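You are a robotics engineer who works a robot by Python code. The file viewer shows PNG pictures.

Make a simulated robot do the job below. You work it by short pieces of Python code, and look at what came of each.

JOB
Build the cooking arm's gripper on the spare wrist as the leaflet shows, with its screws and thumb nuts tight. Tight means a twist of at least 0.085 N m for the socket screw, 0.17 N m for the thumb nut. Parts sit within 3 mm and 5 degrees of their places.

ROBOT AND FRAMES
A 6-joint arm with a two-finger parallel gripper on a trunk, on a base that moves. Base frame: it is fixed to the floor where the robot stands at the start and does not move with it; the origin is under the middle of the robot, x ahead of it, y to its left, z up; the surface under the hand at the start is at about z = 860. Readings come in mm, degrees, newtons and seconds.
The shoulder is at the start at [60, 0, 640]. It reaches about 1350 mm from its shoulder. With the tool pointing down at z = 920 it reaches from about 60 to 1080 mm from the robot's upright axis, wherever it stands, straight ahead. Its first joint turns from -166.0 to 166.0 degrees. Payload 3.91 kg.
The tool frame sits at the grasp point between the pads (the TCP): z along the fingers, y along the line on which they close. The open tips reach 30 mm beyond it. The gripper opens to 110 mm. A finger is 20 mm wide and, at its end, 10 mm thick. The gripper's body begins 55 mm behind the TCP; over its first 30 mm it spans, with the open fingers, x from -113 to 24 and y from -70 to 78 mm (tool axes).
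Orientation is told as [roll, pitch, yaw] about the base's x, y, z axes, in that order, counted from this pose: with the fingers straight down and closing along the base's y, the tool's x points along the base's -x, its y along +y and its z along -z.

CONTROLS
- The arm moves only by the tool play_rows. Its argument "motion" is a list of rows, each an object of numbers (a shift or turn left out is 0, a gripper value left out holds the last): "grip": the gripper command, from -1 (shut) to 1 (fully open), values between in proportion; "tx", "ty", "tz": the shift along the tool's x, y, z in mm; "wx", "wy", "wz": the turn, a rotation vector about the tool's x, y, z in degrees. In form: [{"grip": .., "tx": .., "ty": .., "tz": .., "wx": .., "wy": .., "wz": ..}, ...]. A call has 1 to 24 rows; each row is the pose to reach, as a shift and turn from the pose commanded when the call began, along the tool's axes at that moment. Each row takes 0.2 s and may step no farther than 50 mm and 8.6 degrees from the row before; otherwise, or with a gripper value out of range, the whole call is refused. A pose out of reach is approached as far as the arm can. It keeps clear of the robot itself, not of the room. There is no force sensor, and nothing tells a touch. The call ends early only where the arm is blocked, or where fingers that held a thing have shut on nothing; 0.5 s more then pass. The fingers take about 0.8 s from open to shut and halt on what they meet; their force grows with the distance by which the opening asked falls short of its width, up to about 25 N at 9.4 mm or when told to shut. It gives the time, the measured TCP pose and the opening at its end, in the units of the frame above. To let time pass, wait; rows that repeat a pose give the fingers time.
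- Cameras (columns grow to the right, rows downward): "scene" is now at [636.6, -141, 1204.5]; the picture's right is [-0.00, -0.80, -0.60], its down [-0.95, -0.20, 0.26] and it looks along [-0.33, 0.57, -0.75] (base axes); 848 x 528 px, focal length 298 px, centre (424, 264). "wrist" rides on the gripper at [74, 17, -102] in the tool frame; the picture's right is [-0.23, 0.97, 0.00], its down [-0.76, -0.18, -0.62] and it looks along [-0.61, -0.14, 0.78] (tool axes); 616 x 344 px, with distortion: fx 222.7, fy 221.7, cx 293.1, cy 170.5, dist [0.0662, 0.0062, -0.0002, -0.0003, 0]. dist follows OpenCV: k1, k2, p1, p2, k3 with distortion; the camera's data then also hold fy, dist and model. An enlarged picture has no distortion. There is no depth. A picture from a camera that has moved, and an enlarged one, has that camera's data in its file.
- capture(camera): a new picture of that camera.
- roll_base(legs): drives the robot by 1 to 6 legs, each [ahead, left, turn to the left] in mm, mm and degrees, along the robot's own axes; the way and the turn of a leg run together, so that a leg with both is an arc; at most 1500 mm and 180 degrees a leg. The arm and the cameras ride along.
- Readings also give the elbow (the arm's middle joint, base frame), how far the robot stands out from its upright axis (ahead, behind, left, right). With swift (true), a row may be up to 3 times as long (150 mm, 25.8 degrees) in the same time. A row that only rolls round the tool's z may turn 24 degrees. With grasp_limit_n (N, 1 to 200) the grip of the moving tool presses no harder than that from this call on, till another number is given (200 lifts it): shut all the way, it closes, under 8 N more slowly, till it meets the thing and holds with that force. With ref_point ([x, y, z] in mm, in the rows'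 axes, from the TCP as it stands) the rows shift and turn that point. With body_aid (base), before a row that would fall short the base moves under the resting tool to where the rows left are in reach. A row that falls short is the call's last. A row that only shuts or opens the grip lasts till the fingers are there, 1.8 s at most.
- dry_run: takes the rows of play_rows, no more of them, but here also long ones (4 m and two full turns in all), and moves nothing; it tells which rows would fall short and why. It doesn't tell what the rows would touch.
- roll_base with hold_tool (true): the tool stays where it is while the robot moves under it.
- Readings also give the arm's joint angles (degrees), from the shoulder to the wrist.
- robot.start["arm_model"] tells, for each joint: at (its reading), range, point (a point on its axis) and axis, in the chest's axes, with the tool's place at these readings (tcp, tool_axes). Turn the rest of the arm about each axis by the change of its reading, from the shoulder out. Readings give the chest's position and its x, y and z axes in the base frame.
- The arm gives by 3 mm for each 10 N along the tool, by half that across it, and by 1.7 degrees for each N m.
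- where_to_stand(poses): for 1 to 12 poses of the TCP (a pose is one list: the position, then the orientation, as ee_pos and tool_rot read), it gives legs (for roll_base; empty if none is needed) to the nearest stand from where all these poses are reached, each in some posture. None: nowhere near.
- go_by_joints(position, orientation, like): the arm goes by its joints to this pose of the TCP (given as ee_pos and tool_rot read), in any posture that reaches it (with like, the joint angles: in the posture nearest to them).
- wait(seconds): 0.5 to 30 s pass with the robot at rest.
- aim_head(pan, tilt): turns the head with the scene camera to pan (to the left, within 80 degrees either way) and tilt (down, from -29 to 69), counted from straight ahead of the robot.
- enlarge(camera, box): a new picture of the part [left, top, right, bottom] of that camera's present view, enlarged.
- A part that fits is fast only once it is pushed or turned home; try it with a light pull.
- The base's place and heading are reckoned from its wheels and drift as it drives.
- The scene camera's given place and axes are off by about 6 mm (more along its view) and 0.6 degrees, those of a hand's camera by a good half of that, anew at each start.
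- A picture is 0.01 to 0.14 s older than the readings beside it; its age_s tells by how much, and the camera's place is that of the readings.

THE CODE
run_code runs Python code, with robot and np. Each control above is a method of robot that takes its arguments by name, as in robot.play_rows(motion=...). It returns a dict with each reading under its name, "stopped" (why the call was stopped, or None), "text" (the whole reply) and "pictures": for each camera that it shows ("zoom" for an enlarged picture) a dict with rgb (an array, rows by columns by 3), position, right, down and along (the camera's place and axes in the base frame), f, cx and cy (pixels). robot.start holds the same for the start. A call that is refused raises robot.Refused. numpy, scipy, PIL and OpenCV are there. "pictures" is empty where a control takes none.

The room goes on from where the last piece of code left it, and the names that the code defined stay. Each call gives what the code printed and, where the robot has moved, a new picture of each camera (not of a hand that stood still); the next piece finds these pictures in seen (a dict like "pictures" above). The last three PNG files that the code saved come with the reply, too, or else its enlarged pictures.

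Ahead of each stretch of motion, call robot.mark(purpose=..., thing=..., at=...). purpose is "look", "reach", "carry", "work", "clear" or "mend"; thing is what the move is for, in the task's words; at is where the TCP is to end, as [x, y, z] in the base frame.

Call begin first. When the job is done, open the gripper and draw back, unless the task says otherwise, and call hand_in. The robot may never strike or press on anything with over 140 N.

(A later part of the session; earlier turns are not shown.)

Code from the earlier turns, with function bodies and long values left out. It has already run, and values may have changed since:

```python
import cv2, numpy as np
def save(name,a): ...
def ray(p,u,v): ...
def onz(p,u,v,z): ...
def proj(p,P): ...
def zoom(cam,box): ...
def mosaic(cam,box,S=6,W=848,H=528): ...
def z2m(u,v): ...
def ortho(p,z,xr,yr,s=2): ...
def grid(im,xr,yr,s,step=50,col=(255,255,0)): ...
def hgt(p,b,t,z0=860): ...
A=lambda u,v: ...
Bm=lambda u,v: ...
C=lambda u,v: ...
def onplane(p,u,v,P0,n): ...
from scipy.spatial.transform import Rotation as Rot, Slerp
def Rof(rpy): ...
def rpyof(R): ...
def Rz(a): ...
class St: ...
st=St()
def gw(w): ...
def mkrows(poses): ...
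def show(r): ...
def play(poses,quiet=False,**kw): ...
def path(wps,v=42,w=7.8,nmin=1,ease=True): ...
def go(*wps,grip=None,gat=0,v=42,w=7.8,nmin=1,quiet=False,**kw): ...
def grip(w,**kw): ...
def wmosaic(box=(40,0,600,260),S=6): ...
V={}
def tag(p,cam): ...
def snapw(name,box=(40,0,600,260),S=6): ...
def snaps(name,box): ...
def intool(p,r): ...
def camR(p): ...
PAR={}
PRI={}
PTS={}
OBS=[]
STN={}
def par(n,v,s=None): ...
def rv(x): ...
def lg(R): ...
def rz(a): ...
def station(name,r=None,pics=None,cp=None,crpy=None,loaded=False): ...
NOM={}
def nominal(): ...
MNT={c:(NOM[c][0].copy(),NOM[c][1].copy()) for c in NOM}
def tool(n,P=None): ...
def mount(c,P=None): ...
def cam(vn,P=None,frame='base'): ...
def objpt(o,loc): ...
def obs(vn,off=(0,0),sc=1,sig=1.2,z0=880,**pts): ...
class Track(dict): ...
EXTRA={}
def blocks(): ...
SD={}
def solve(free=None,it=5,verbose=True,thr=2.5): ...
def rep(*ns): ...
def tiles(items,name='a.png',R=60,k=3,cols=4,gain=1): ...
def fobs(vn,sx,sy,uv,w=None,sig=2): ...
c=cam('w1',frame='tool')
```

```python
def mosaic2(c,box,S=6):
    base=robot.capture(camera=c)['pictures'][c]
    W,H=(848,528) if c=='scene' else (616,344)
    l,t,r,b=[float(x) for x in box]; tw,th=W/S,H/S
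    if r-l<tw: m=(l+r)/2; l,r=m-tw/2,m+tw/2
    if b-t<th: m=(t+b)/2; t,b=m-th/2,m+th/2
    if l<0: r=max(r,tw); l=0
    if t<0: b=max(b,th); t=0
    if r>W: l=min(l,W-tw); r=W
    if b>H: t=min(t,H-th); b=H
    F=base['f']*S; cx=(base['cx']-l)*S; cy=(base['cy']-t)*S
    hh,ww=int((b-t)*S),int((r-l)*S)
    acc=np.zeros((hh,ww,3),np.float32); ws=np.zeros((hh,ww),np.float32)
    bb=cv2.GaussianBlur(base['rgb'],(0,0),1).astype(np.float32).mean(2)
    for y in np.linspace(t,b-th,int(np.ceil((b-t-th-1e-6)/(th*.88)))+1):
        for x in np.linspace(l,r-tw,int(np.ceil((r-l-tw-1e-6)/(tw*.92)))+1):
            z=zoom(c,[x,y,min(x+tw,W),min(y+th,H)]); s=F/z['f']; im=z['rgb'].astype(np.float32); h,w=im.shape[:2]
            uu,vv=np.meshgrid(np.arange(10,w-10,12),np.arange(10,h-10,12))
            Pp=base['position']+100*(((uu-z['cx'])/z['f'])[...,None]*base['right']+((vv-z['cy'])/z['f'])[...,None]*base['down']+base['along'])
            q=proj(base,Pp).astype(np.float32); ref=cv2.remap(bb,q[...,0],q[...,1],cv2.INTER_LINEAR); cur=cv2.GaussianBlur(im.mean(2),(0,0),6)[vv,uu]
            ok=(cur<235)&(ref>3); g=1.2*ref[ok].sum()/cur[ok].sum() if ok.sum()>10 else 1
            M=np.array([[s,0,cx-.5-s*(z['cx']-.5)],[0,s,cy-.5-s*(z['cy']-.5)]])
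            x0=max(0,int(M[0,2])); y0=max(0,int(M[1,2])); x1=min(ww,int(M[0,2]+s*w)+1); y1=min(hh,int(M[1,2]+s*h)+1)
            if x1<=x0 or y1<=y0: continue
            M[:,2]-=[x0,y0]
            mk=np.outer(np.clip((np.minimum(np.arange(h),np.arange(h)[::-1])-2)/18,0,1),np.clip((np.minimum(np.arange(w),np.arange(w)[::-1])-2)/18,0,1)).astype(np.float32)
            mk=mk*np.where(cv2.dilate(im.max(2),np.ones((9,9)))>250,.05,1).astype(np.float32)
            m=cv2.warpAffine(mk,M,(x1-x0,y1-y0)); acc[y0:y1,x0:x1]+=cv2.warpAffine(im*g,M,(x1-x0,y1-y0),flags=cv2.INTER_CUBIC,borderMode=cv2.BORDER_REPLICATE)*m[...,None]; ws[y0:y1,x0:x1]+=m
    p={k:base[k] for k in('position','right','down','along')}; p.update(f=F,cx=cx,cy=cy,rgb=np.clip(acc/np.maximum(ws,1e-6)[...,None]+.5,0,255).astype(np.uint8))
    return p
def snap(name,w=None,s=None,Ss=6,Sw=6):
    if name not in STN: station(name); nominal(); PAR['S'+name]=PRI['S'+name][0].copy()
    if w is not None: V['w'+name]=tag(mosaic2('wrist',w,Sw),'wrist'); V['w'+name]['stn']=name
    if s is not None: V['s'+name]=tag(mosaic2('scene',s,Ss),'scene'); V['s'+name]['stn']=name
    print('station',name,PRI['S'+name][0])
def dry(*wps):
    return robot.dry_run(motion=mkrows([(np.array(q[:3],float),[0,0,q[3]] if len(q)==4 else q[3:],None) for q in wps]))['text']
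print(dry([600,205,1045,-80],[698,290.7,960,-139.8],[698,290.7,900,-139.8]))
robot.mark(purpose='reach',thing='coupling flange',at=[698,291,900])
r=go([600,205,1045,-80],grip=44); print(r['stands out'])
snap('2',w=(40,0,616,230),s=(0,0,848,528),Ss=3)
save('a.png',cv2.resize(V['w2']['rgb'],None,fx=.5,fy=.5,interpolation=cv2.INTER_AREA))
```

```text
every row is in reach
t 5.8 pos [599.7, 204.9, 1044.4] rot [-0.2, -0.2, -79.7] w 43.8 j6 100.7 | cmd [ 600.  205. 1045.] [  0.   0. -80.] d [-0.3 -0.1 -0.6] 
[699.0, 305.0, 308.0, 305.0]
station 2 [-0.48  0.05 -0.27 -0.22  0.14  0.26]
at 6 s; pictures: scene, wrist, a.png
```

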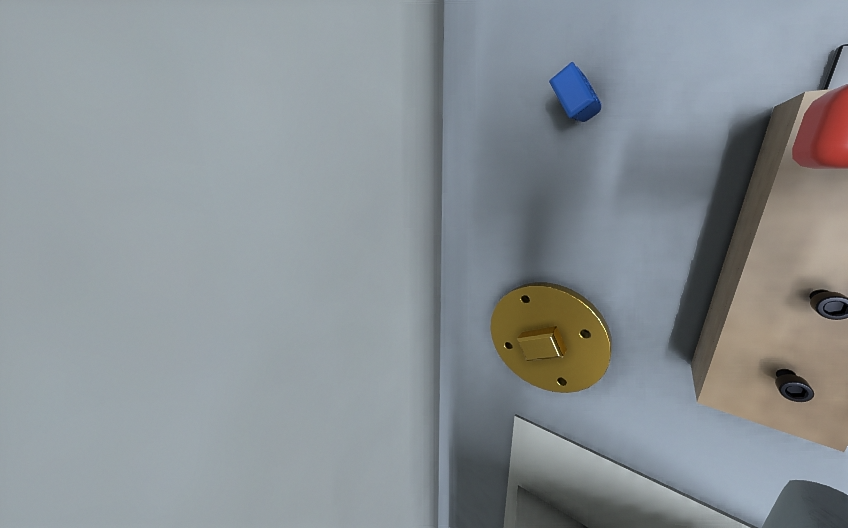

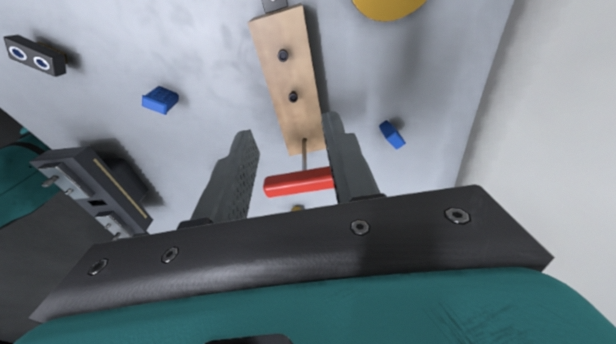

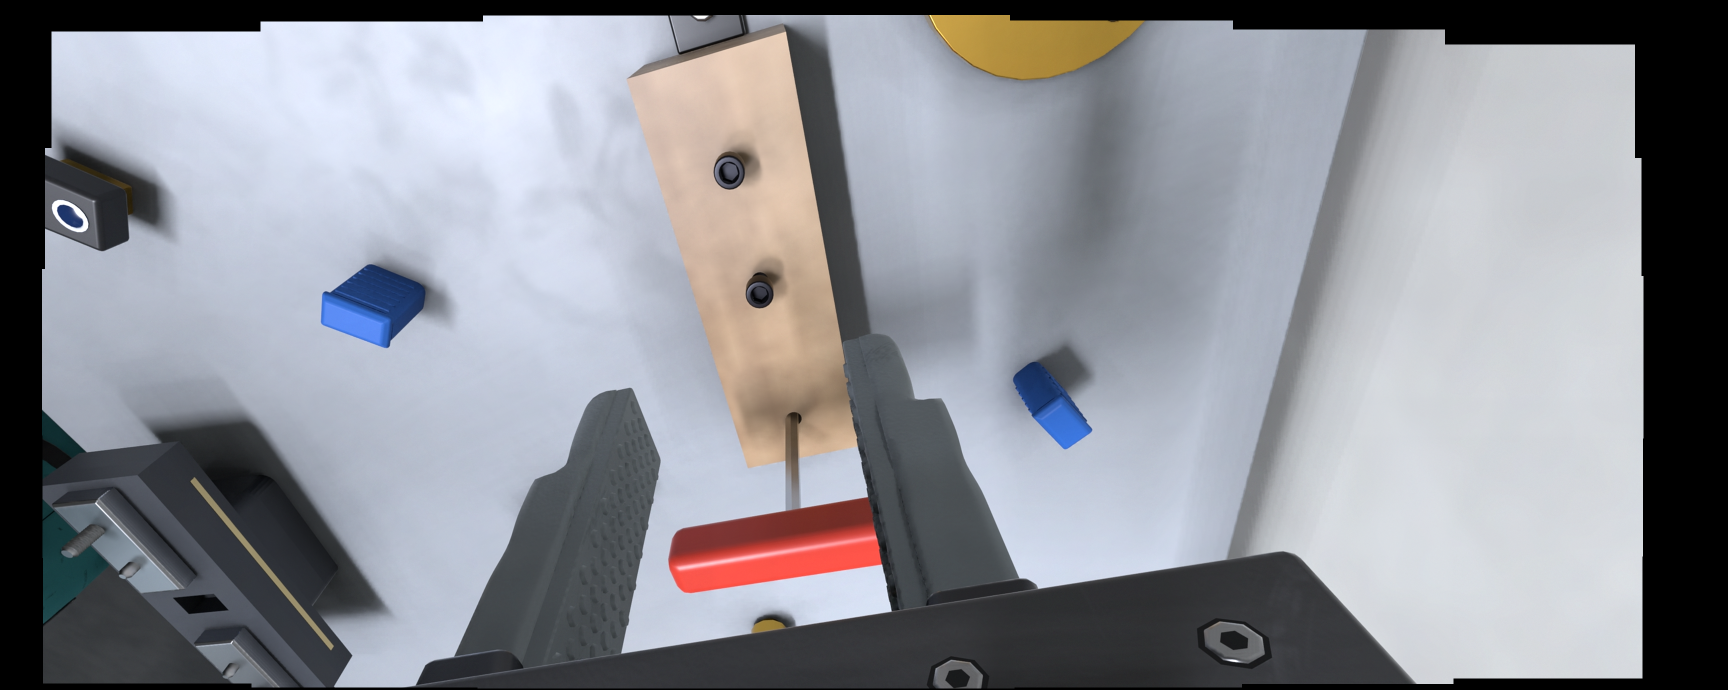

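```python
import inspect
from scipy.ndimage import map_coordinates, gaussian_filter1d
def circ(c,r,n=32,a0=0,a1=360):
    a=np.radians(np.linspace(a0,a1,n,endpoint=False)); return np.array(c,float)+np.stack([r*np.cos(a),r*np.sin(a),0*a],1)
def seg(a,b,n=24,t0=.08,t1=.92):
    t=np.linspace(t0,t1,n)[:,None]; return np.array(a,float)*(1-t)+np.array(b,float)*t
def W(o,P,loc): return np.r_[P[o][:2],P['zt'][0]]+np.array(loc,float)@rz(P[o][2]).T
EDG={}
def edge(vn,name,fn,R=5,frame='base',sig=.7,neff=3,ming=2.0,pol=0,minpts=5):
    c=cam(vn,frame=frame); im=c['rgb']; X=fn(PAR); uv=proj(c,X)
    tg=np.gradient(uv,axis=0); tg/=np.linalg.norm(tg,axis=1)[:,None]+1e-9; nm=np.stack([-tg[:,1],tg[:,0]],1)
    s=np.arange(-R-3,R+3.01,.5); q=uv[:,None,None,:]+s[None,:,None,None]*nm[:,None,None,:]+np.array([-1.5,0,1.5])[None,None,:,None]*tg[:,None,None,:]
    I=np.stack([map_coordinates(im[...,k],[q[...,1],q[...,0]],order=1,output=float,cval=0) for k in range(3)],-1).mean(2)
    G=gaussian_filter1d(np.sqrt(I+4)*20,2,axis=1,order=1)*2; g=np.linalg.norm(G,axis=-1)/1.73
    if pol: g=g*(G.sum(-1)*pol>0)
    g=g[:,5:-5]; s=s[5:-5]; i=np.argmax(g*np.exp(-.5*(s/(1.2*R))**2)*((g>=np.roll(g,1,1))&(g>=np.roll(g,-1,1))),1); k=np.arange(len(i))
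    ok=(i>0)&(i<len(s)-1)&(g[k,i]>ming)&(I.sum(-1).min(1)>0)&((X-c['position'])@c['along']>10); i=np.clip(i,1,len(s)-2)
    a,b,d=g[k,i-1],g[k,i],g[k,i+1]; off=s[i]+.5*np.clip(.5*(a-d)/(a-2*b+d-1e-9),-1,1)
    e=uv+off[:,None]*nm; key=('e',vn,name)
    EDG[key]=(fn,frame,e[ok])
    if ok.sum()<minpts: EXTRA.pop(key,None); return 0
    sc=np.sqrt(neff/len(uv))
    f=lambda P:((proj(cam(vn,P,frame),fn(P)[ok])-e[ok])*nm[ok]).sum(1)/sig*sc
    f.scale=sc; EXTRA[key]=f; return int(ok.sum())
def drop(vn,*names):
    for k in list(EDG):
        if k[1]==vn and any(k[2].startswith(n) for n in names): EDG.pop(k); EXTRA.pop(k,None)
def view(vn,box=None,name='a.png',k=1,gain=1,curves=(),frame='base',edges=True,around=None,pad=60,ret=False):
    c=cam(vn,frame=frame); H_,W_=c['rgb'].shape[:2]
    if around is not None:
        uv=proj(c,np.array(around).reshape(-1,3)); box=list(uv.min(0)-pad)+list(uv.max(0)+pad)
    l,t,r,b=[int(x) for x in (box if box is not None else (0,0,W_,H_))]; l=max(l,0)//10*10;t=max(t,0)//10*10;r=min(r,W_);b=min(b,H_)
    im=(255*(c['rgb'][t:b,l:r]/255.)**(1/gain)).astype(np.uint8); im=cv2.resize(im,None,fx=k,fy=k,interpolation=cv2.INTER_CUBIC if k>=1 else cv2.INTER_AREA)
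    T=lambda uv:np.clip(np.round(((uv-[l,t]+.5)*k-.5)*16),-1e6,1e6).astype(np.int32)
    for X in curves: 
        X=np.array(X)
        if X.ndim==1: cv2.circle(im,tuple(int(x) for x in T(proj(c,X))),32,(255,0,255),-1,cv2.LINE_AA,4)
        else: cv2.polylines(im,[T(proj(c,X))],False,(0,255,255),1,cv2.LINE_AA,4)
    if edges:
        for key,(fn,fr,e) in EDG.items():
            if key[1]==vn and key in EXTRA:
                cv2.polylines(im,[T(proj(cam(vn,frame=fr),fn(PAR)))],False,(0,255,0),1,cv2.LINE_AA,4)
                for q in T(e): cv2.circle(im,(int(q[0]),int(q[1])),20,(255,0,0),-1,cv2.LINE_AA,4)
    if ret: return im
    save(name,im); print(name,vn,'off',(l,t),'k',k,im.shape)
par('flr',[45,3.3,3.3])
def flange_edges(vn,T=lambda P,X:W('fl',P,X),frame='base',holes=range(4),R=5,rim=((0,360),),tagn='fl'):
    for i in holes: edge(vn,tagn+'h%d'%i,lambda P,i=i:T(P,circ(rz(90*i)@[P['fld'][i%2],0,P['fld'][2]],P['flr'][1+i%2],24)),R,frame,neff=4)
    for j,(a0,a1) in enumerate(rim): edge(vn,tagn+'rim%d'%j,lambda P,a0=a0,a1=a1:T(P,circ([0,0,P['fld'][2]],P['flr'][0],int((a1-a0)/4),a0,a1)),R,frame,neff=6*(a1-a0)/360,sig=1)
def block_edges(vn,which,R=5):
    for a,b in which: edge(vn,'blk'+a+b,lambda P,a=a,b=b:seg(PTS['B'+a](P),PTS['B'+b](P),40,.03,.97),R,sig=.5)
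TOP=[('mmt','mpt'),('mpt','ppt'),('ppt','pmt'),('pmt','mmt')]
obs('w2',(0,0),.5,sig=2,Bmpt=(628,77),Bppt=(786,32),Bmmt=(748,467),scr2=(729,172),scr1=(759.5,294.5),L1=(70,216))
obs('s2',(0,0),1/3,sig=3,Bppt=(698,405),Bpmt=(805,92),h0=(508,345),h1=(562,381),h2=(585,333.5),h3=(525,299))
solve(); 
for R in (6,3):
    for vn in('s0','s1','w1','s2'): flange_edges(vn,R=R)
    for vn in('s0','s1','w0','w1','s2','w2'): block_edges(vn,TOP,R)
    solve()
rep('S0','S1','S2','Cscene','Cwrist','fing','zt','fl','fld','flr','wr','wrd','blk','blkd','Xscr1','Xscr2')
view('s2',(1400,100,2544,1450),'a.png'); view('w1',(900,350,2050,1050),'b.png'); view('s1',around=W('fl',PAR,circ([0,0,15],30)),name='c.png',k=2,gain=1.3)
```

```text
rms 0.56 bad: []
rms 0.98 bad: [(('e', 'w0', 'blkmmtmpt'), np.float64(2.6))]
rms 0.88 bad: [(('e', 'w0', 'blkmmtmpt'), np.float64(2.6))]
S0 [ 0.45  0.12 -1.    0.03  0.07 -0.08] +- [0.32 0.33 0.29 0.05 0.05 0.04]
S1 [-1.37 -0.43 -0.01  0.21 -0.05  0.19] +- [0.26 0.26 0.23 0.05 0.05 0.04]
S2 [-0.25  0.37 -0.39 -0.21  0.23  0.39] +- [0.3  0.3  0.25 0.06 0.06 0.05]
Cscene [ 8.96  7.45  2.32  0.43 -0.3   0.31 -0.19] +- [0.31 0.28 0.47 0.06 0.06 0.07 0.08]
Cwrist [-4.34  2.39  3.5   0.19 -0.3   0.19 -0.12] +- [0.41 0.31 0.5  0.06 0.07 0.07 0.09]
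fing [ 9.68  0.59 29.98  0.31 -0.04] +- [0.11 0.16 0.2  0.27 0.19]
zt [859.57] +- [0.57]
fl [698.69 290.34  40.3 ] +- [0.43 0.48 0.09]
fld [32.18 36.11  8.82] +- [0.06 0.07 0.26]
flr [45.92  3.53  3.49] +- [0.08 0.03 0.04]
wr [390.61 388.87  10.82] +- [0.74 0.85 0.22]
wrd [81.97  8.05] +- [0.55 0.22]
blk [602.09 185.47  10.77] +- [0.34 0.37 0.07]
blkd [25.12 75.04 39.66] +- [0.04 0.1  0.21]
Xscr1 [601.21 190.16 912.12] +- [0.36 0.38 0.69]
Xscr2 [593.6  229.68 912.66] +- [0.38 0.42 0.59]
a.png s2 off (1400, 100) k 1 (1350, 1144, 3)
b.png w1 off (900, 350) k 1 (700, 1150, 3)
c.png s1 off (2550, 0) k 2 (1136, 1042, 3)
at 6 s; pictures: a.png, b.png, c.png
```

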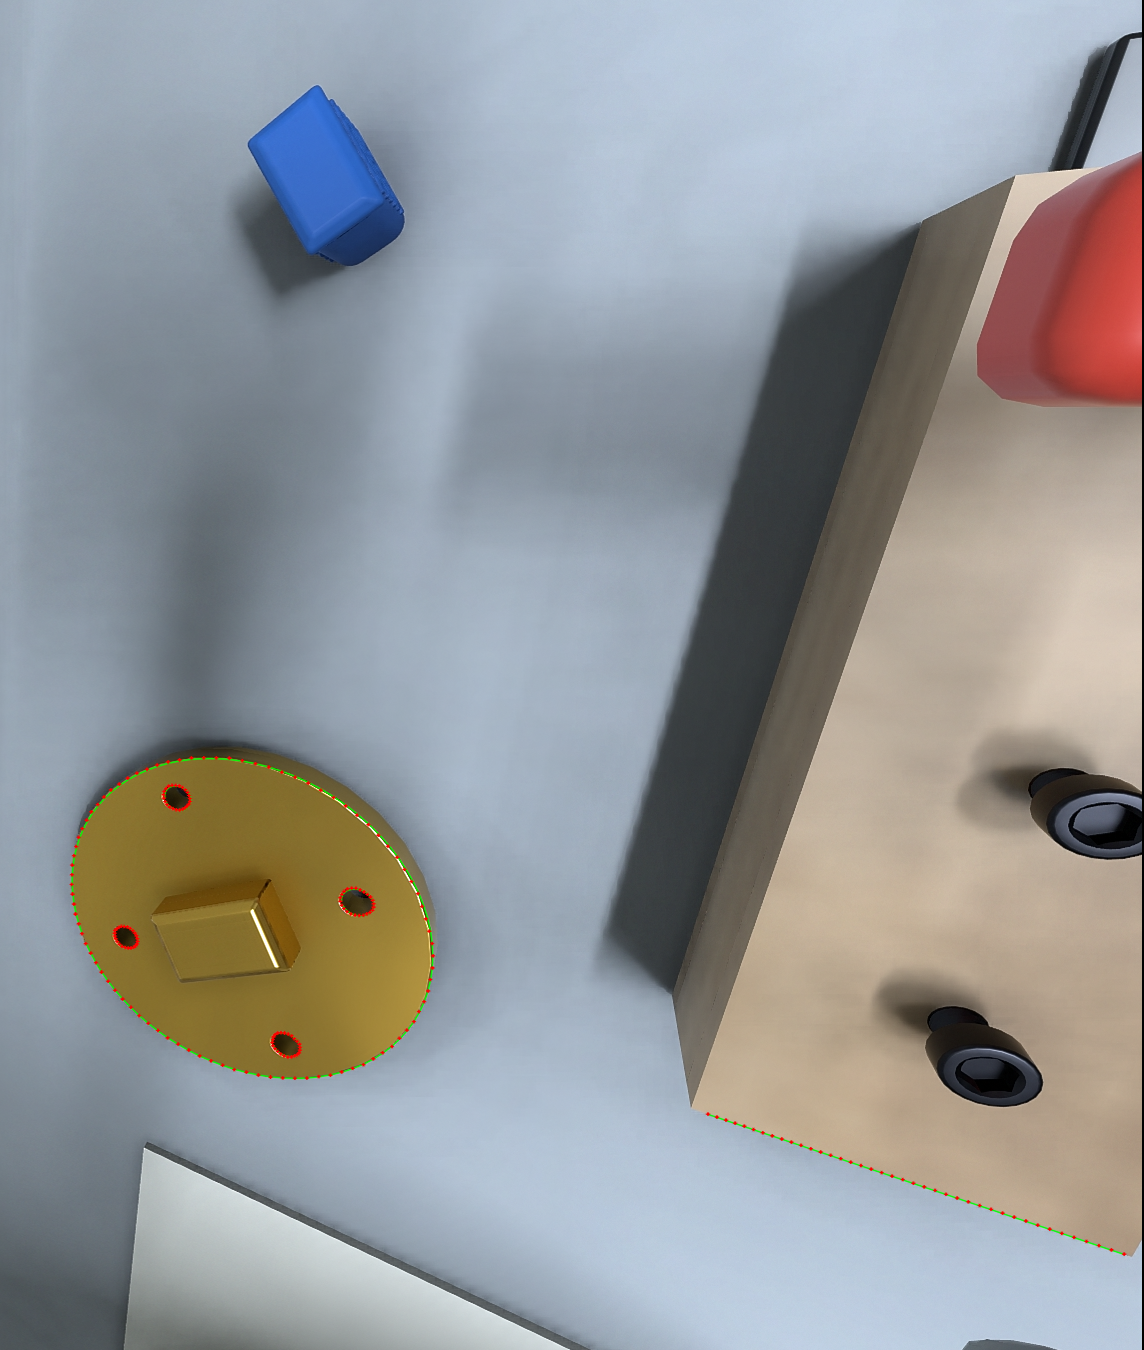

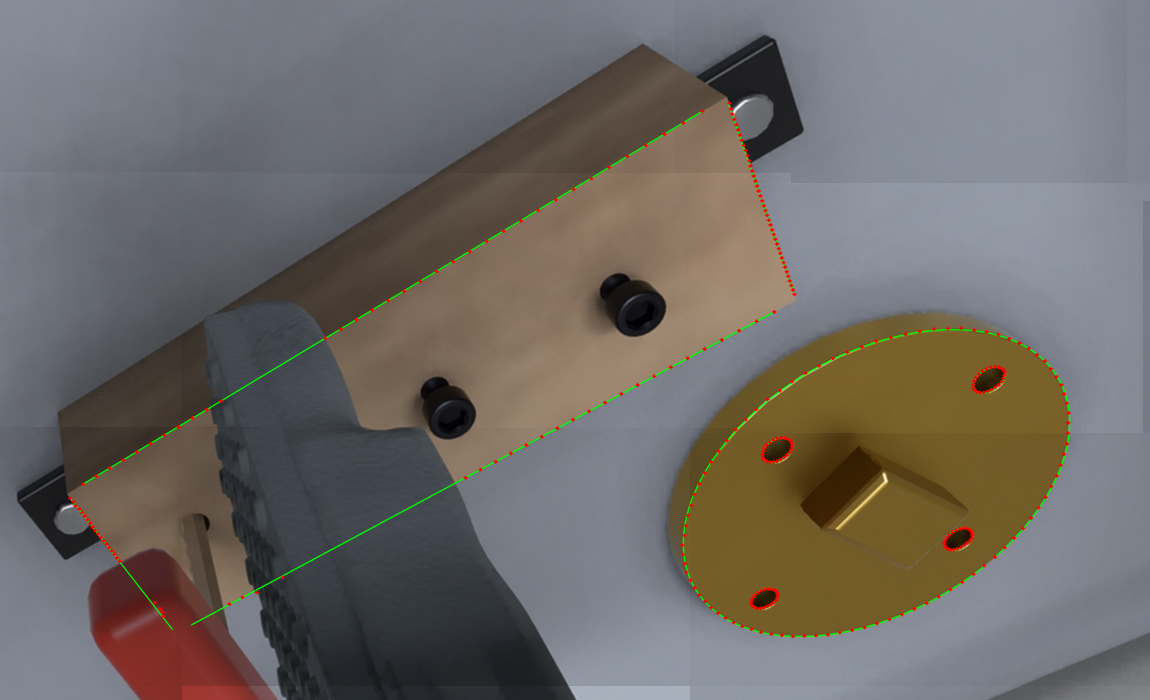

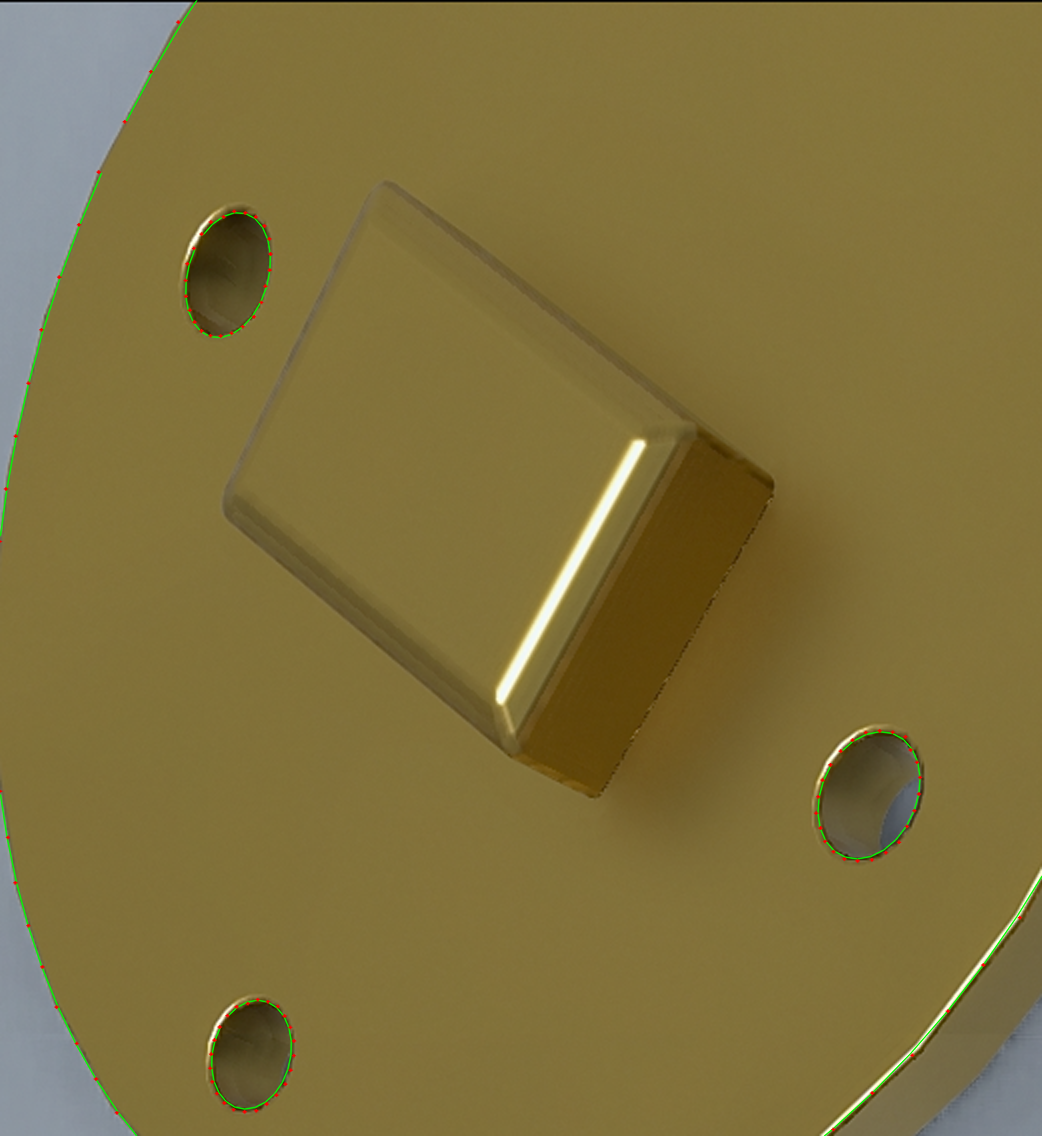

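```python
for vn in('w0',): drop(vn,'blkmmtmpt')
PRI['fld']=(np.array([32,36,9.]),np.array([.03,.03,.2])); PRI['blkd']=(np.array([25,75,40.]),np.array([.05,.05,.1]))
def flange_edges(vn,T=lambda P,X:W('fl',P,X),frame='base',holes=range(4),R=5,rim=((0,360),),tagn='fl'):
    for i in holes: edge(vn,tagn+'h%d'%i,lambda P,i=i:T(P,circ(rz(90*i)@[P['fld'][i%2],0,P['fld'][2]-.25],P['flr'][1+i%2],24)),R,frame,neff=3,sig=1)
    for j,(a0,a1) in enumerate(rim): edge(vn,tagn+'rim%d'%j,lambda P,a0=a0,a1=a1:T(P,circ([0,0,P['fld'][2]-.25],P['flr'][0],int((a1-a0)/4),a0,a1)),R,frame,neff=6*(a1-a0)/360,sig=1.2)
for vn in('s0','s1','w1','s2'): flange_edges(vn,R=3)
solve(); rep('fl','zt','Cscene','Cwrist','fld')
c=cam('s1'); L=lambda X:rz(-PAR['fl'][2])@(X-np.r_[PAR['fl'][:2],PAR['zt']])
for q in((775,488),(598,799)): print('boss foot',L(onz(c,2550+q[0]/2,q[1]/2,PAR['zt'][0]+9)))
for h in (21,22,23): print(h,[L(onz(c,2550+q[0]/2,q[1]/2,PAR['zt'][0]+h)) for q in((222,512),(384,178),(700,430),(520,760))])
x,y,a=PAR['fl']; a-=180
r=go([672,268,1025,-127],[x,y,965,a],[x,y,901,a],v=35); print(r['stands out'])
```

```text
rms 0.83 bad: [(('s2', 'Bpmt'), array([3.6, 1. ]))]
fl [698.45 289.93  40.27] +- [0.42 0.36 0.1 ]
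zt [859.3] +- [0.51]
Cscene [ 8.81  7.39  2.59  0.46 -0.25  0.34 -0.15] +- [0.32 0.28 0.45 0.06 0.06 0.08 0.08]
Cwrist [-4.69  2.52  3.57  0.23 -0.24  0.21 -0.11] +- [0.36 0.31 0.46 0.06 0.07 0.07 0.09]
fld [32.02 36.01  9.13] +- [0.03 0.03 0.14]
boss foot [-14.66  -9.67   9.  ]
boss foot [-14.79   9.8    9.  ]
21 [array([14.38,  9.84, 21.  ]), array([14.52, -9.97, 21.  ]), array([-15.26,  -9.84,  21.  ]), array([-15.55,   9.77,  21.  ])]
22 [array([13.61,  9.74, 22.  ]), array([13.76, -9.98, 22.  ]), array([-15.9 ,  -9.86,  22.  ]), array([-16.19,   9.67,  22.  ])]
23 [array([12.85,  9.64, 23.  ]), array([ 12.99, -10.  ,  23.  ]), array([-16.54,  -9.88,  23.  ]), array([-16.83,   9.57,  23.  ])]
t 8.8 pos [696.6, 290.3, 899.6] rot [-0.1, 0.2, -139.7] w 43.8 j6 164.1 | cmd [698.45 289.93 901.  ] [   0.      0.   -139.73] d [-1.85  0.37 -1.4 ] 
[791.0, 305.0, 352.0, 305.0]
at 9 s; pictures: scene, wrist
```

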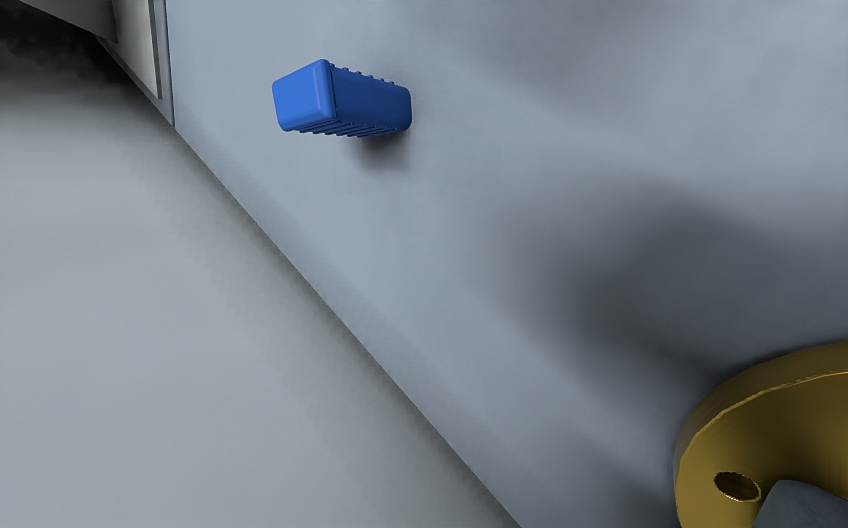

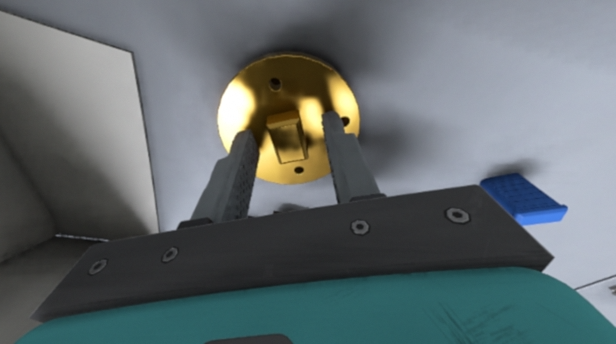

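```python
import re
def mosaic2(c,box,S=6,GAIN=0.95):
    base=robot.capture(camera=c)['pictures'][c]
    W,H=(848,528) if c=='scene' else (616,344)
    l,t,r,b=[float(x) for x in box]; tw,th=W/S,H/S
    if r-l<tw: m=(l+r)/2; l,r=m-tw/2,m+tw/2
    if b-t<th: m=(t+b)/2; t,b=m-th/2,m+th/2
    if l<0: r=max(r,tw); l=0
    if t<0: b=max(b,th); t=0
    if r>W: l=min(l,W-tw); r=W
    if b>H: t=min(t,H-th); b=H
    F=base['f']*S; cx=(base['cx']-l)*S; cy=(base['cy']-t)*S
    hh,ww=int((b-t)*S),int((r-l)*S)
    acc=np.zeros((hh,ww,3),np.float32); ws=np.zeros((hh,ww),np.float32)
    bb=cv2.GaussianBlur(base['rgb'],(0,0),1).astype(np.float32).mean(2)
    for y in np.linspace(t,b-th,int(np.ceil((b-t-th-1e-6)/(th*.88)))+1):
        for x in np.linspace(l,r-tw,int(np.ceil((r-l-tw-1e-6)/(tw*.92)))+1):
            z=zoom(c,[x,y,min(x+tw,W),min(y+th,H)]); s=F/z['f']; im=z['rgb'].astype(np.float32); h,w=im.shape[:2]
            uu,vv=np.meshgrid(np.arange(10,w-10,12),np.arange(10,h-10,12))
            Pp=base['position']+100*(((uu-z['cx'])/z['f'])[...,None]*base['right']+((vv-z['cy'])/z['f'])[...,None]*base['down']+base['along'])
            q=proj(base,Pp).astype(np.float32); ref=cv2.remap(bb,q[...,0],q[...,1],cv2.INTER_LINEAR); cur=cv2.GaussianBlur(im.mean(2),(0,0),6)[vv,uu]
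            ok=(cur<235)&(ref>3); g=GAIN*ref[ok].sum()/cur[ok].sum() if ok.sum()>10 else 1
            M=np.array([[s,0,cx-.5-s*(z['cx']-.5)],[0,s,cy-.5-s*(z['cy']-.5)]])
            x0=max(0,int(M[0,2])); y0=max(0,int(M[1,2])); x1=min(ww,int(M[0,2]+s*w)+1); y1=min(hh,int(M[1,2]+s*h)+1)
            if x1<=x0 or y1<=y0: continue
            M[:,2]-=[x0,y0]
            mk=np.outer(np.clip((np.minimum(np.arange(h),np.arange(h)[::-1])-2)/18,0,1),np.clip((np.minimum(np.arange(w),np.arange(w)[::-1])-2)/18,0,1)).astype(np.float32)
            mk=mk*np.where(cv2.dilate(im.max(2),np.ones((9,9)))>250,.05,1).astype(np.float32)
            m=cv2.warpAffine(mk,M,(x1-x0,y1-y0)); acc[y0:y1,x0:x1]+=cv2.warpAffine(im*g,M,(x1-x0,y1-y0),flags=cv2.INTER_CUBIC,borderMode=cv2.BORDER_REPLICATE)*m[...,None]; ws[y0:y1,x0:x1]+=m
    p={k:base[k] for k in('position','right','down','along')}; p.update(f=F,cx=cx,cy=cy,rgb=np.clip(acc/np.maximum(ws,1e-6)[...,None]+.5,0,255).astype(np.uint8))
    return p
snap('3',w=(110,30,590,230),s=(660,330,848,528))
V['s3b']=tag(mosaic2('scene',(260,50,420,150)),'scene'); V['s3b']['stn']='3'
obs('w3',(0,0),1,sig=6,h0=((275.5-110)*6,(85-30)*6),h2=((298.5-110)*6,(170-30)*6)); solve(['S3'])
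OBS[:]=[o for o in OBS if o[0]!='w3']
for R in (10,4):
    flange_edges('w3',holes=(0,2),R=R,rim=((-100,100),(150,200))); solve(['S3'])
view('w3',name='a.png',k=.65); view('s3',name='b.png',curves=[W('fl',PAR,circ([0,0,8.8],46,90)),W('fl',PAR,circ([0,-36,8.8],3.5,90))]); rep('S3')
```

```text
station 3 [-1.59  0.55 -0.24  0.14 -0.05  0.1 ]
rms 1.24 bad: []
rms 2.95 bad: []
rms 1.3 bad: []
a.png w3 off (0, 0) k 0.65 (780, 1872, 3)
b.png s3 off (0, 0) k 1 (1188, 1128, 3)
S3 [-0.14  0.2   0.07  0.12 -0.07  0.11] +- [0.09 0.07 0.18 0.07 0.07 0.06]
at 9 s; pictures: a.png, b.png
```

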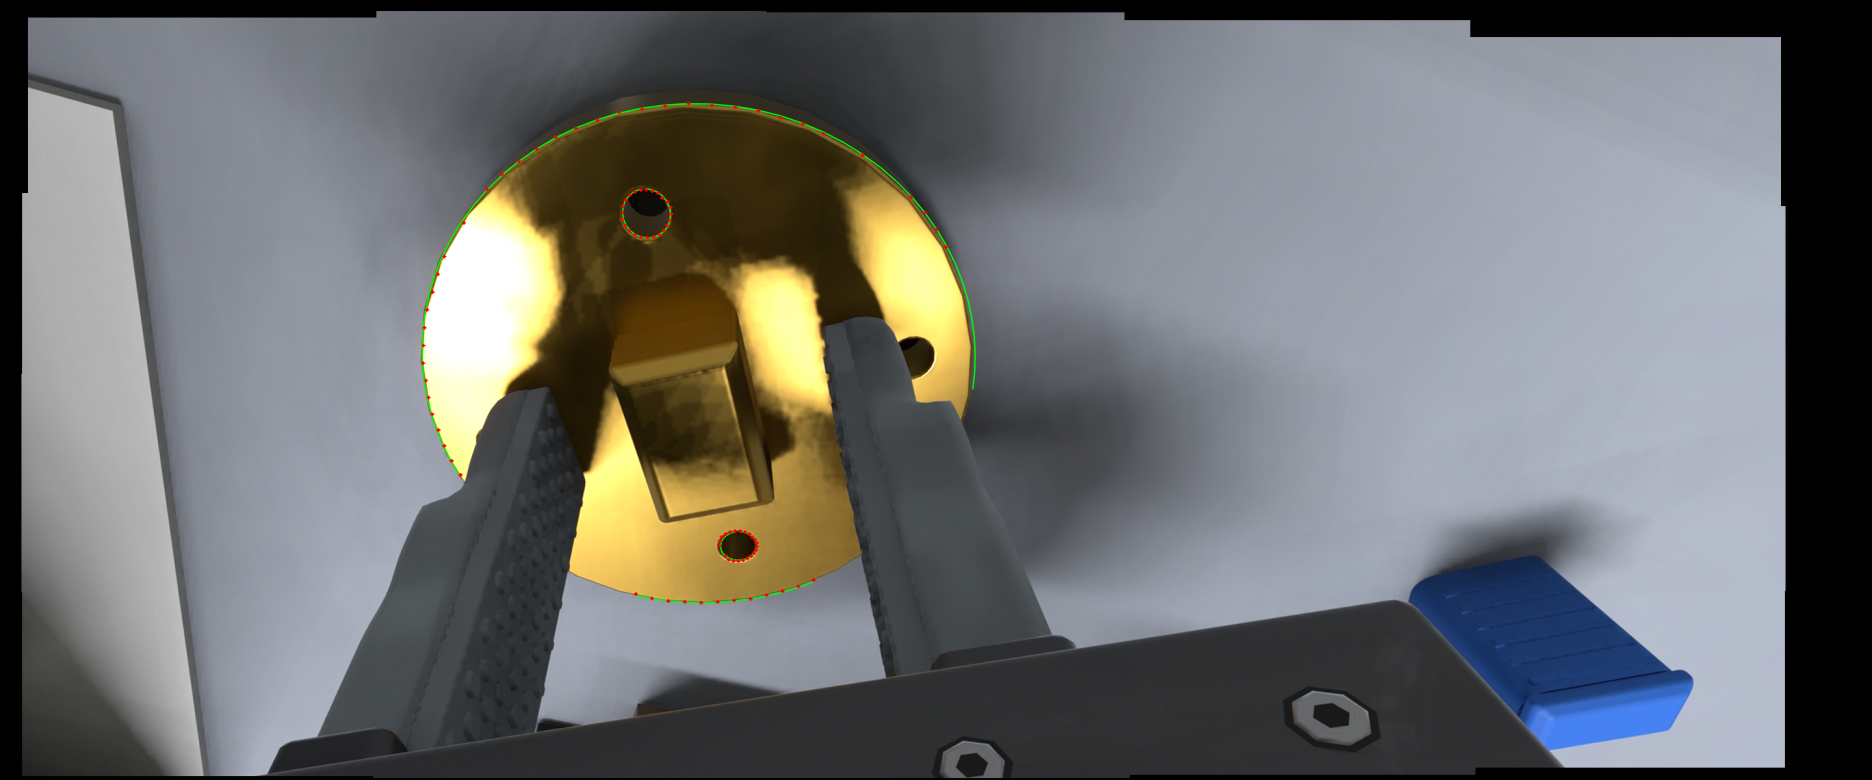

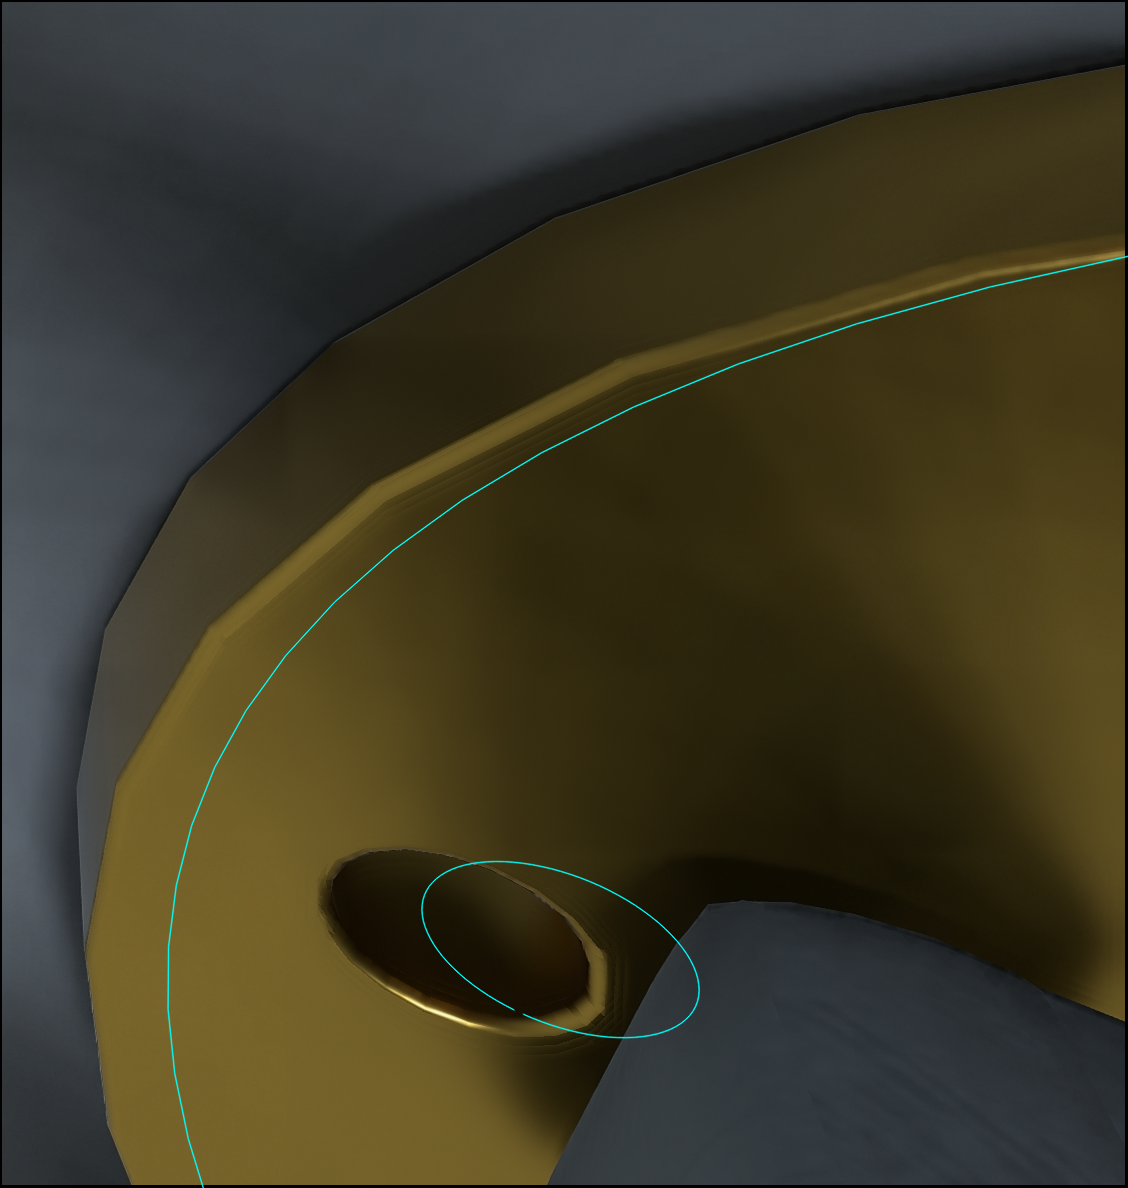

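```python
drop('w3','fl')
obs('s3',sig=5,h3=(460,939)); obs('w3',(0,0),.65,h0=(647,213.5),h2=(737,546))
solve(it=8)
for R in (6,4):
    flange_edges('w3',holes=(0,2),R=R,rim=((-100,100),(150,200))); solve()
view('w3',(550,100,1600,1000),name='a.png',curves=[W('fl',PAR,circ([0,-36,8.8],3.5,90))]); view('s3',name='b.png',k=.7,curves=[W('fl',PAR,circ([0,0,8.8],46,90)),W('fl',PAR,circ([0,0,0],46,90)),W('fl',PAR,circ([0,-36,8.8],3.5,90))])
rep('S0','S1','S2','S3','Cscene','Cwrist','fing','zt','fl','fld','flr'); print([PRI['S%d'%i][0] for i in range(4)]); print(STN['3']['all'])
```

```text
rms 1.41 bad: [(('s2', 'Bpmt'), array([3.4, 1. ])), (('s3', 'h3'), array([18.2,  0.6]))]
rms 1.48 bad: [(('s2', 'Bpmt'), array([3.4, 1.1])), (('s3', 'h3'), array([19.6,  0.5]))]
rms 1.48 bad: [(('s2', 'Bpmt'), array([3.4, 1.1])), (('s3', 'h3'), array([19.6,  0.5]))]
a.png w3 off (550, 100) k 1 (900, 1050, 3)
b.png s3 off (0, 0) k 0.7 (832, 790, 3)
S0 [ 0.7   0.44 -1.36  0.05  0.1  -0.09] +- [0.31 0.26 0.29 0.05 0.05 0.04]
S1 [-1.39 -0.42 -0.42  0.21 -0.01  0.16] +- [0.26 0.23 0.21 0.05 0.05 0.04]
S2 [-0.78  0.05 -0.94 -0.24  0.28  0.34] +- [0.23 0.24 0.21 0.06 0.06 0.05]
S3 [-1.07  0.38 -0.07  0.14 -0.09  0.13] +- [0.29 0.27 0.25 0.07 0.07 0.06]
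Cscene [ 9.27  7.49  2.36  0.46 -0.24  0.27 -0.11] +- [0.28 0.25 0.46 0.06 0.06 0.07 0.08]
Cwrist [-4.33  2.58  3.32  0.24 -0.21  0.15 -0.12] +- [0.31 0.29 0.46 0.06 0.07 0.07 0.09]
fing [ 9.7   0.61 29.98  0.43  0.04] +- [0.11 0.15 0.2  0.23 0.17]
zt [858.96] +- [0.49]
fl [697.69 290.28  40.27] +- [0.31 0.26 0.09]
fld [32.02 36.01  9.09] +- [0.03 0.03 0.14]
flr [45.83  3.54  3.49] +- [0.06 0.03 0.06]
[array([ 0.59,  0.05, -1.13, -0.01,  0.06,  0.  ]), array([-1.08, -0.09, -0.77,  0.18,  0.05,  0.19]), array([-0.47, -0.06, -0.66, -0.2 ,  0.15,  0.23]), array([-1.59,  0.55, -0.24,  0.14, -0.05,  0.1 ])]
[[-1.85  0.37 -1.4   0.21 -0.09  0.03]
 [-1.01  0.44  0.31  0.11 -0.03  0.12]
 [-1.89  0.83  0.38  0.09 -0.05  0.15]]
at 9 s; pictures: a.png, b.png
```

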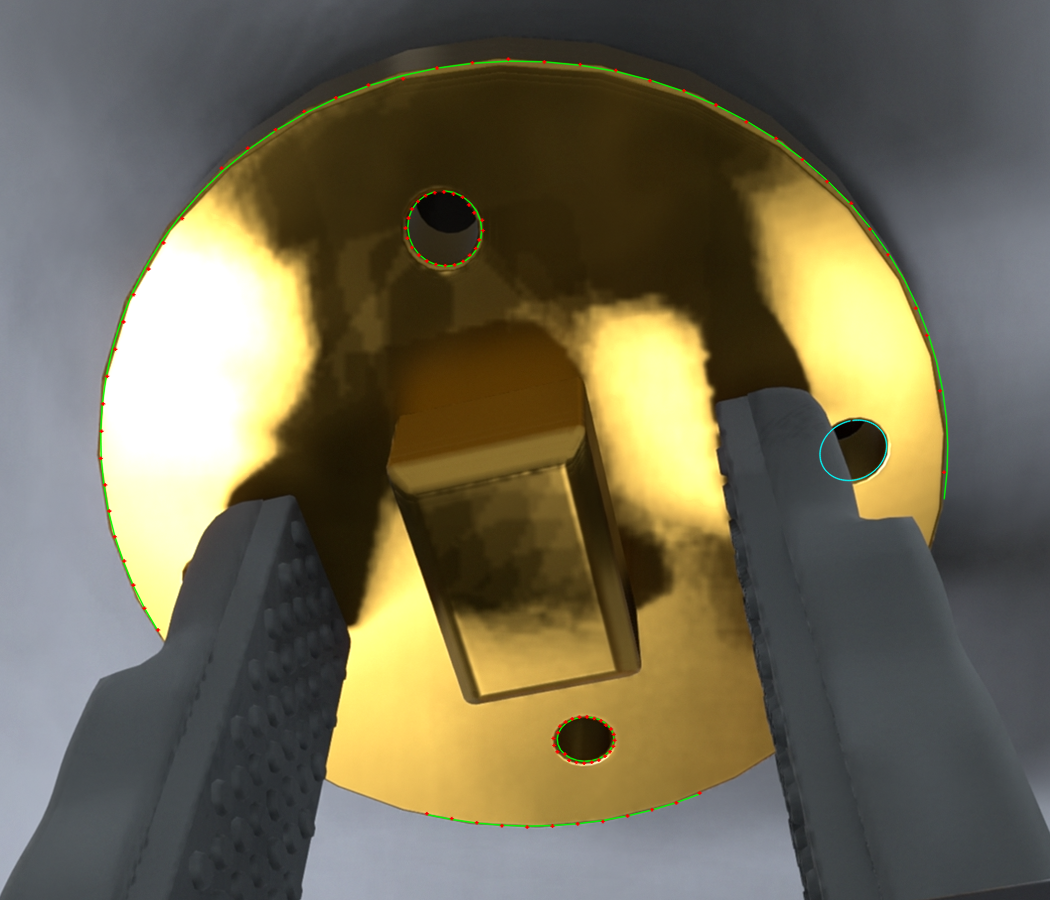

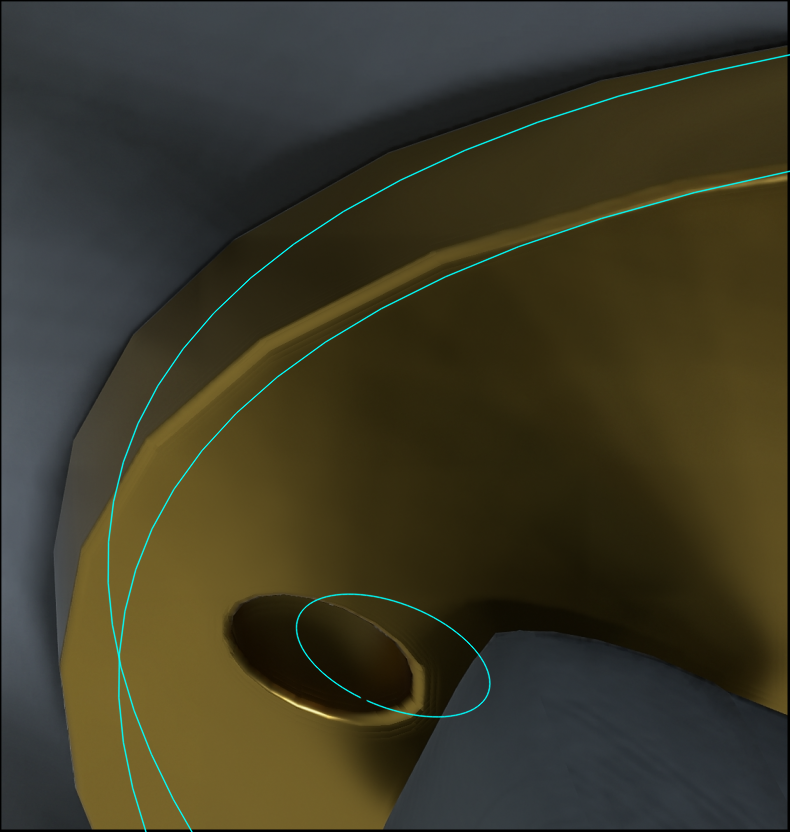

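```python
np.set_printoptions(precision=3)
for n,s in STN.items():
    for c in('scene','wrist'):
        print(n,c,s['R'].T@(s['cams'][c][0]-s['p']),lg(s['R'].T@s['cams'][c][1]@MNT[c][1].T))
np.set_printoptions(precision=2)
p=robot.capture(camera='scene')['pictures']['scene']; print({a:b for a,b in p.items() if a!='rgb'})
print({a:b for a,b in seen['scene'].items() if a!='rgb'})
for k in('s1','s2','s3'): print(k,V[k]['f'],V[k]['cx'],V[k]['cy'],V[k]['rgb'].shape)
a=cv2.resize(V['s2']['rgb'][440*3:,720*3:],None,fx=2,fy=2); b=V['s3']['rgb'][110*6:,60*6:]; print(a.shape,b.shape)
save('a.png',np.hstack([a,b]))
a=V['w2']['rgb'][600:1200,(190-40)*6:(380-40)*6]; b=V['w3']['rgb'][420:1020,(190-110)*6:(380-110)*6]; save('b.png',np.vstack([a,b]))
```

```text
0 scene [-78.2  59.7 -49.8] [-0.028  0.024 -0.013]
0 wrist [ 74.   17.5 -99.8] [-0.01   0.08   0.001]
1 scene [-77.203  59.543 -52.027] [ 0.028 -0.024  0.013]
1 wrist [  75.539   17.81  -101.007] [ 0.01  -0.08  -0.001]
2 scene [-76.584  59.522 -51.241] [-0.005  0.02   0.058]
2 wrist [  74.35    16.982 -101.62 ] [-0.118  0.005  0.133]
3 scene [-76.226  60.323 -53.472] [-0.048 -0.132 -0.103]
3 wrist [  75.183   16.727 -103.068] [-0.122 -0.143 -0.12 ]
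{'position': array([677.4, 194.8, 952.7]), 'right': array([-0.52,  0.61, -0.6 ]), 'down': array([0.59, 0.76, 0.26]), 'along': array([ 0.62, -0.22, -0.75]), 'f': 297.9, 'cx': 424.0, 'cy': 264.0, 'age_s': 0.014}
{'position': array([677.4, 194.8, 952.7]), 'right': array([-0.52,  0.61, -0.6 ]), 'down': array([0.59, 0.76, 0.26]), 'along': array([ 0.62, -0.22, -0.75]), 'f': 297.9, 'cx': 424.0, 'cy': 264.0, 'age_s': 0.014}
s1 1787.3999999999999 2544.0 1584.0 (3168, 5088, 3)
s2 893.6999999999999 1272.0 792.0 (1584, 2544, 3)
s3 1787.3999999999999 -1416.0 -396.0 (1188, 1128, 3)
(528, 768, 3) (528, 768, 3)
at 9 s; pictures: a.png, b.png
```

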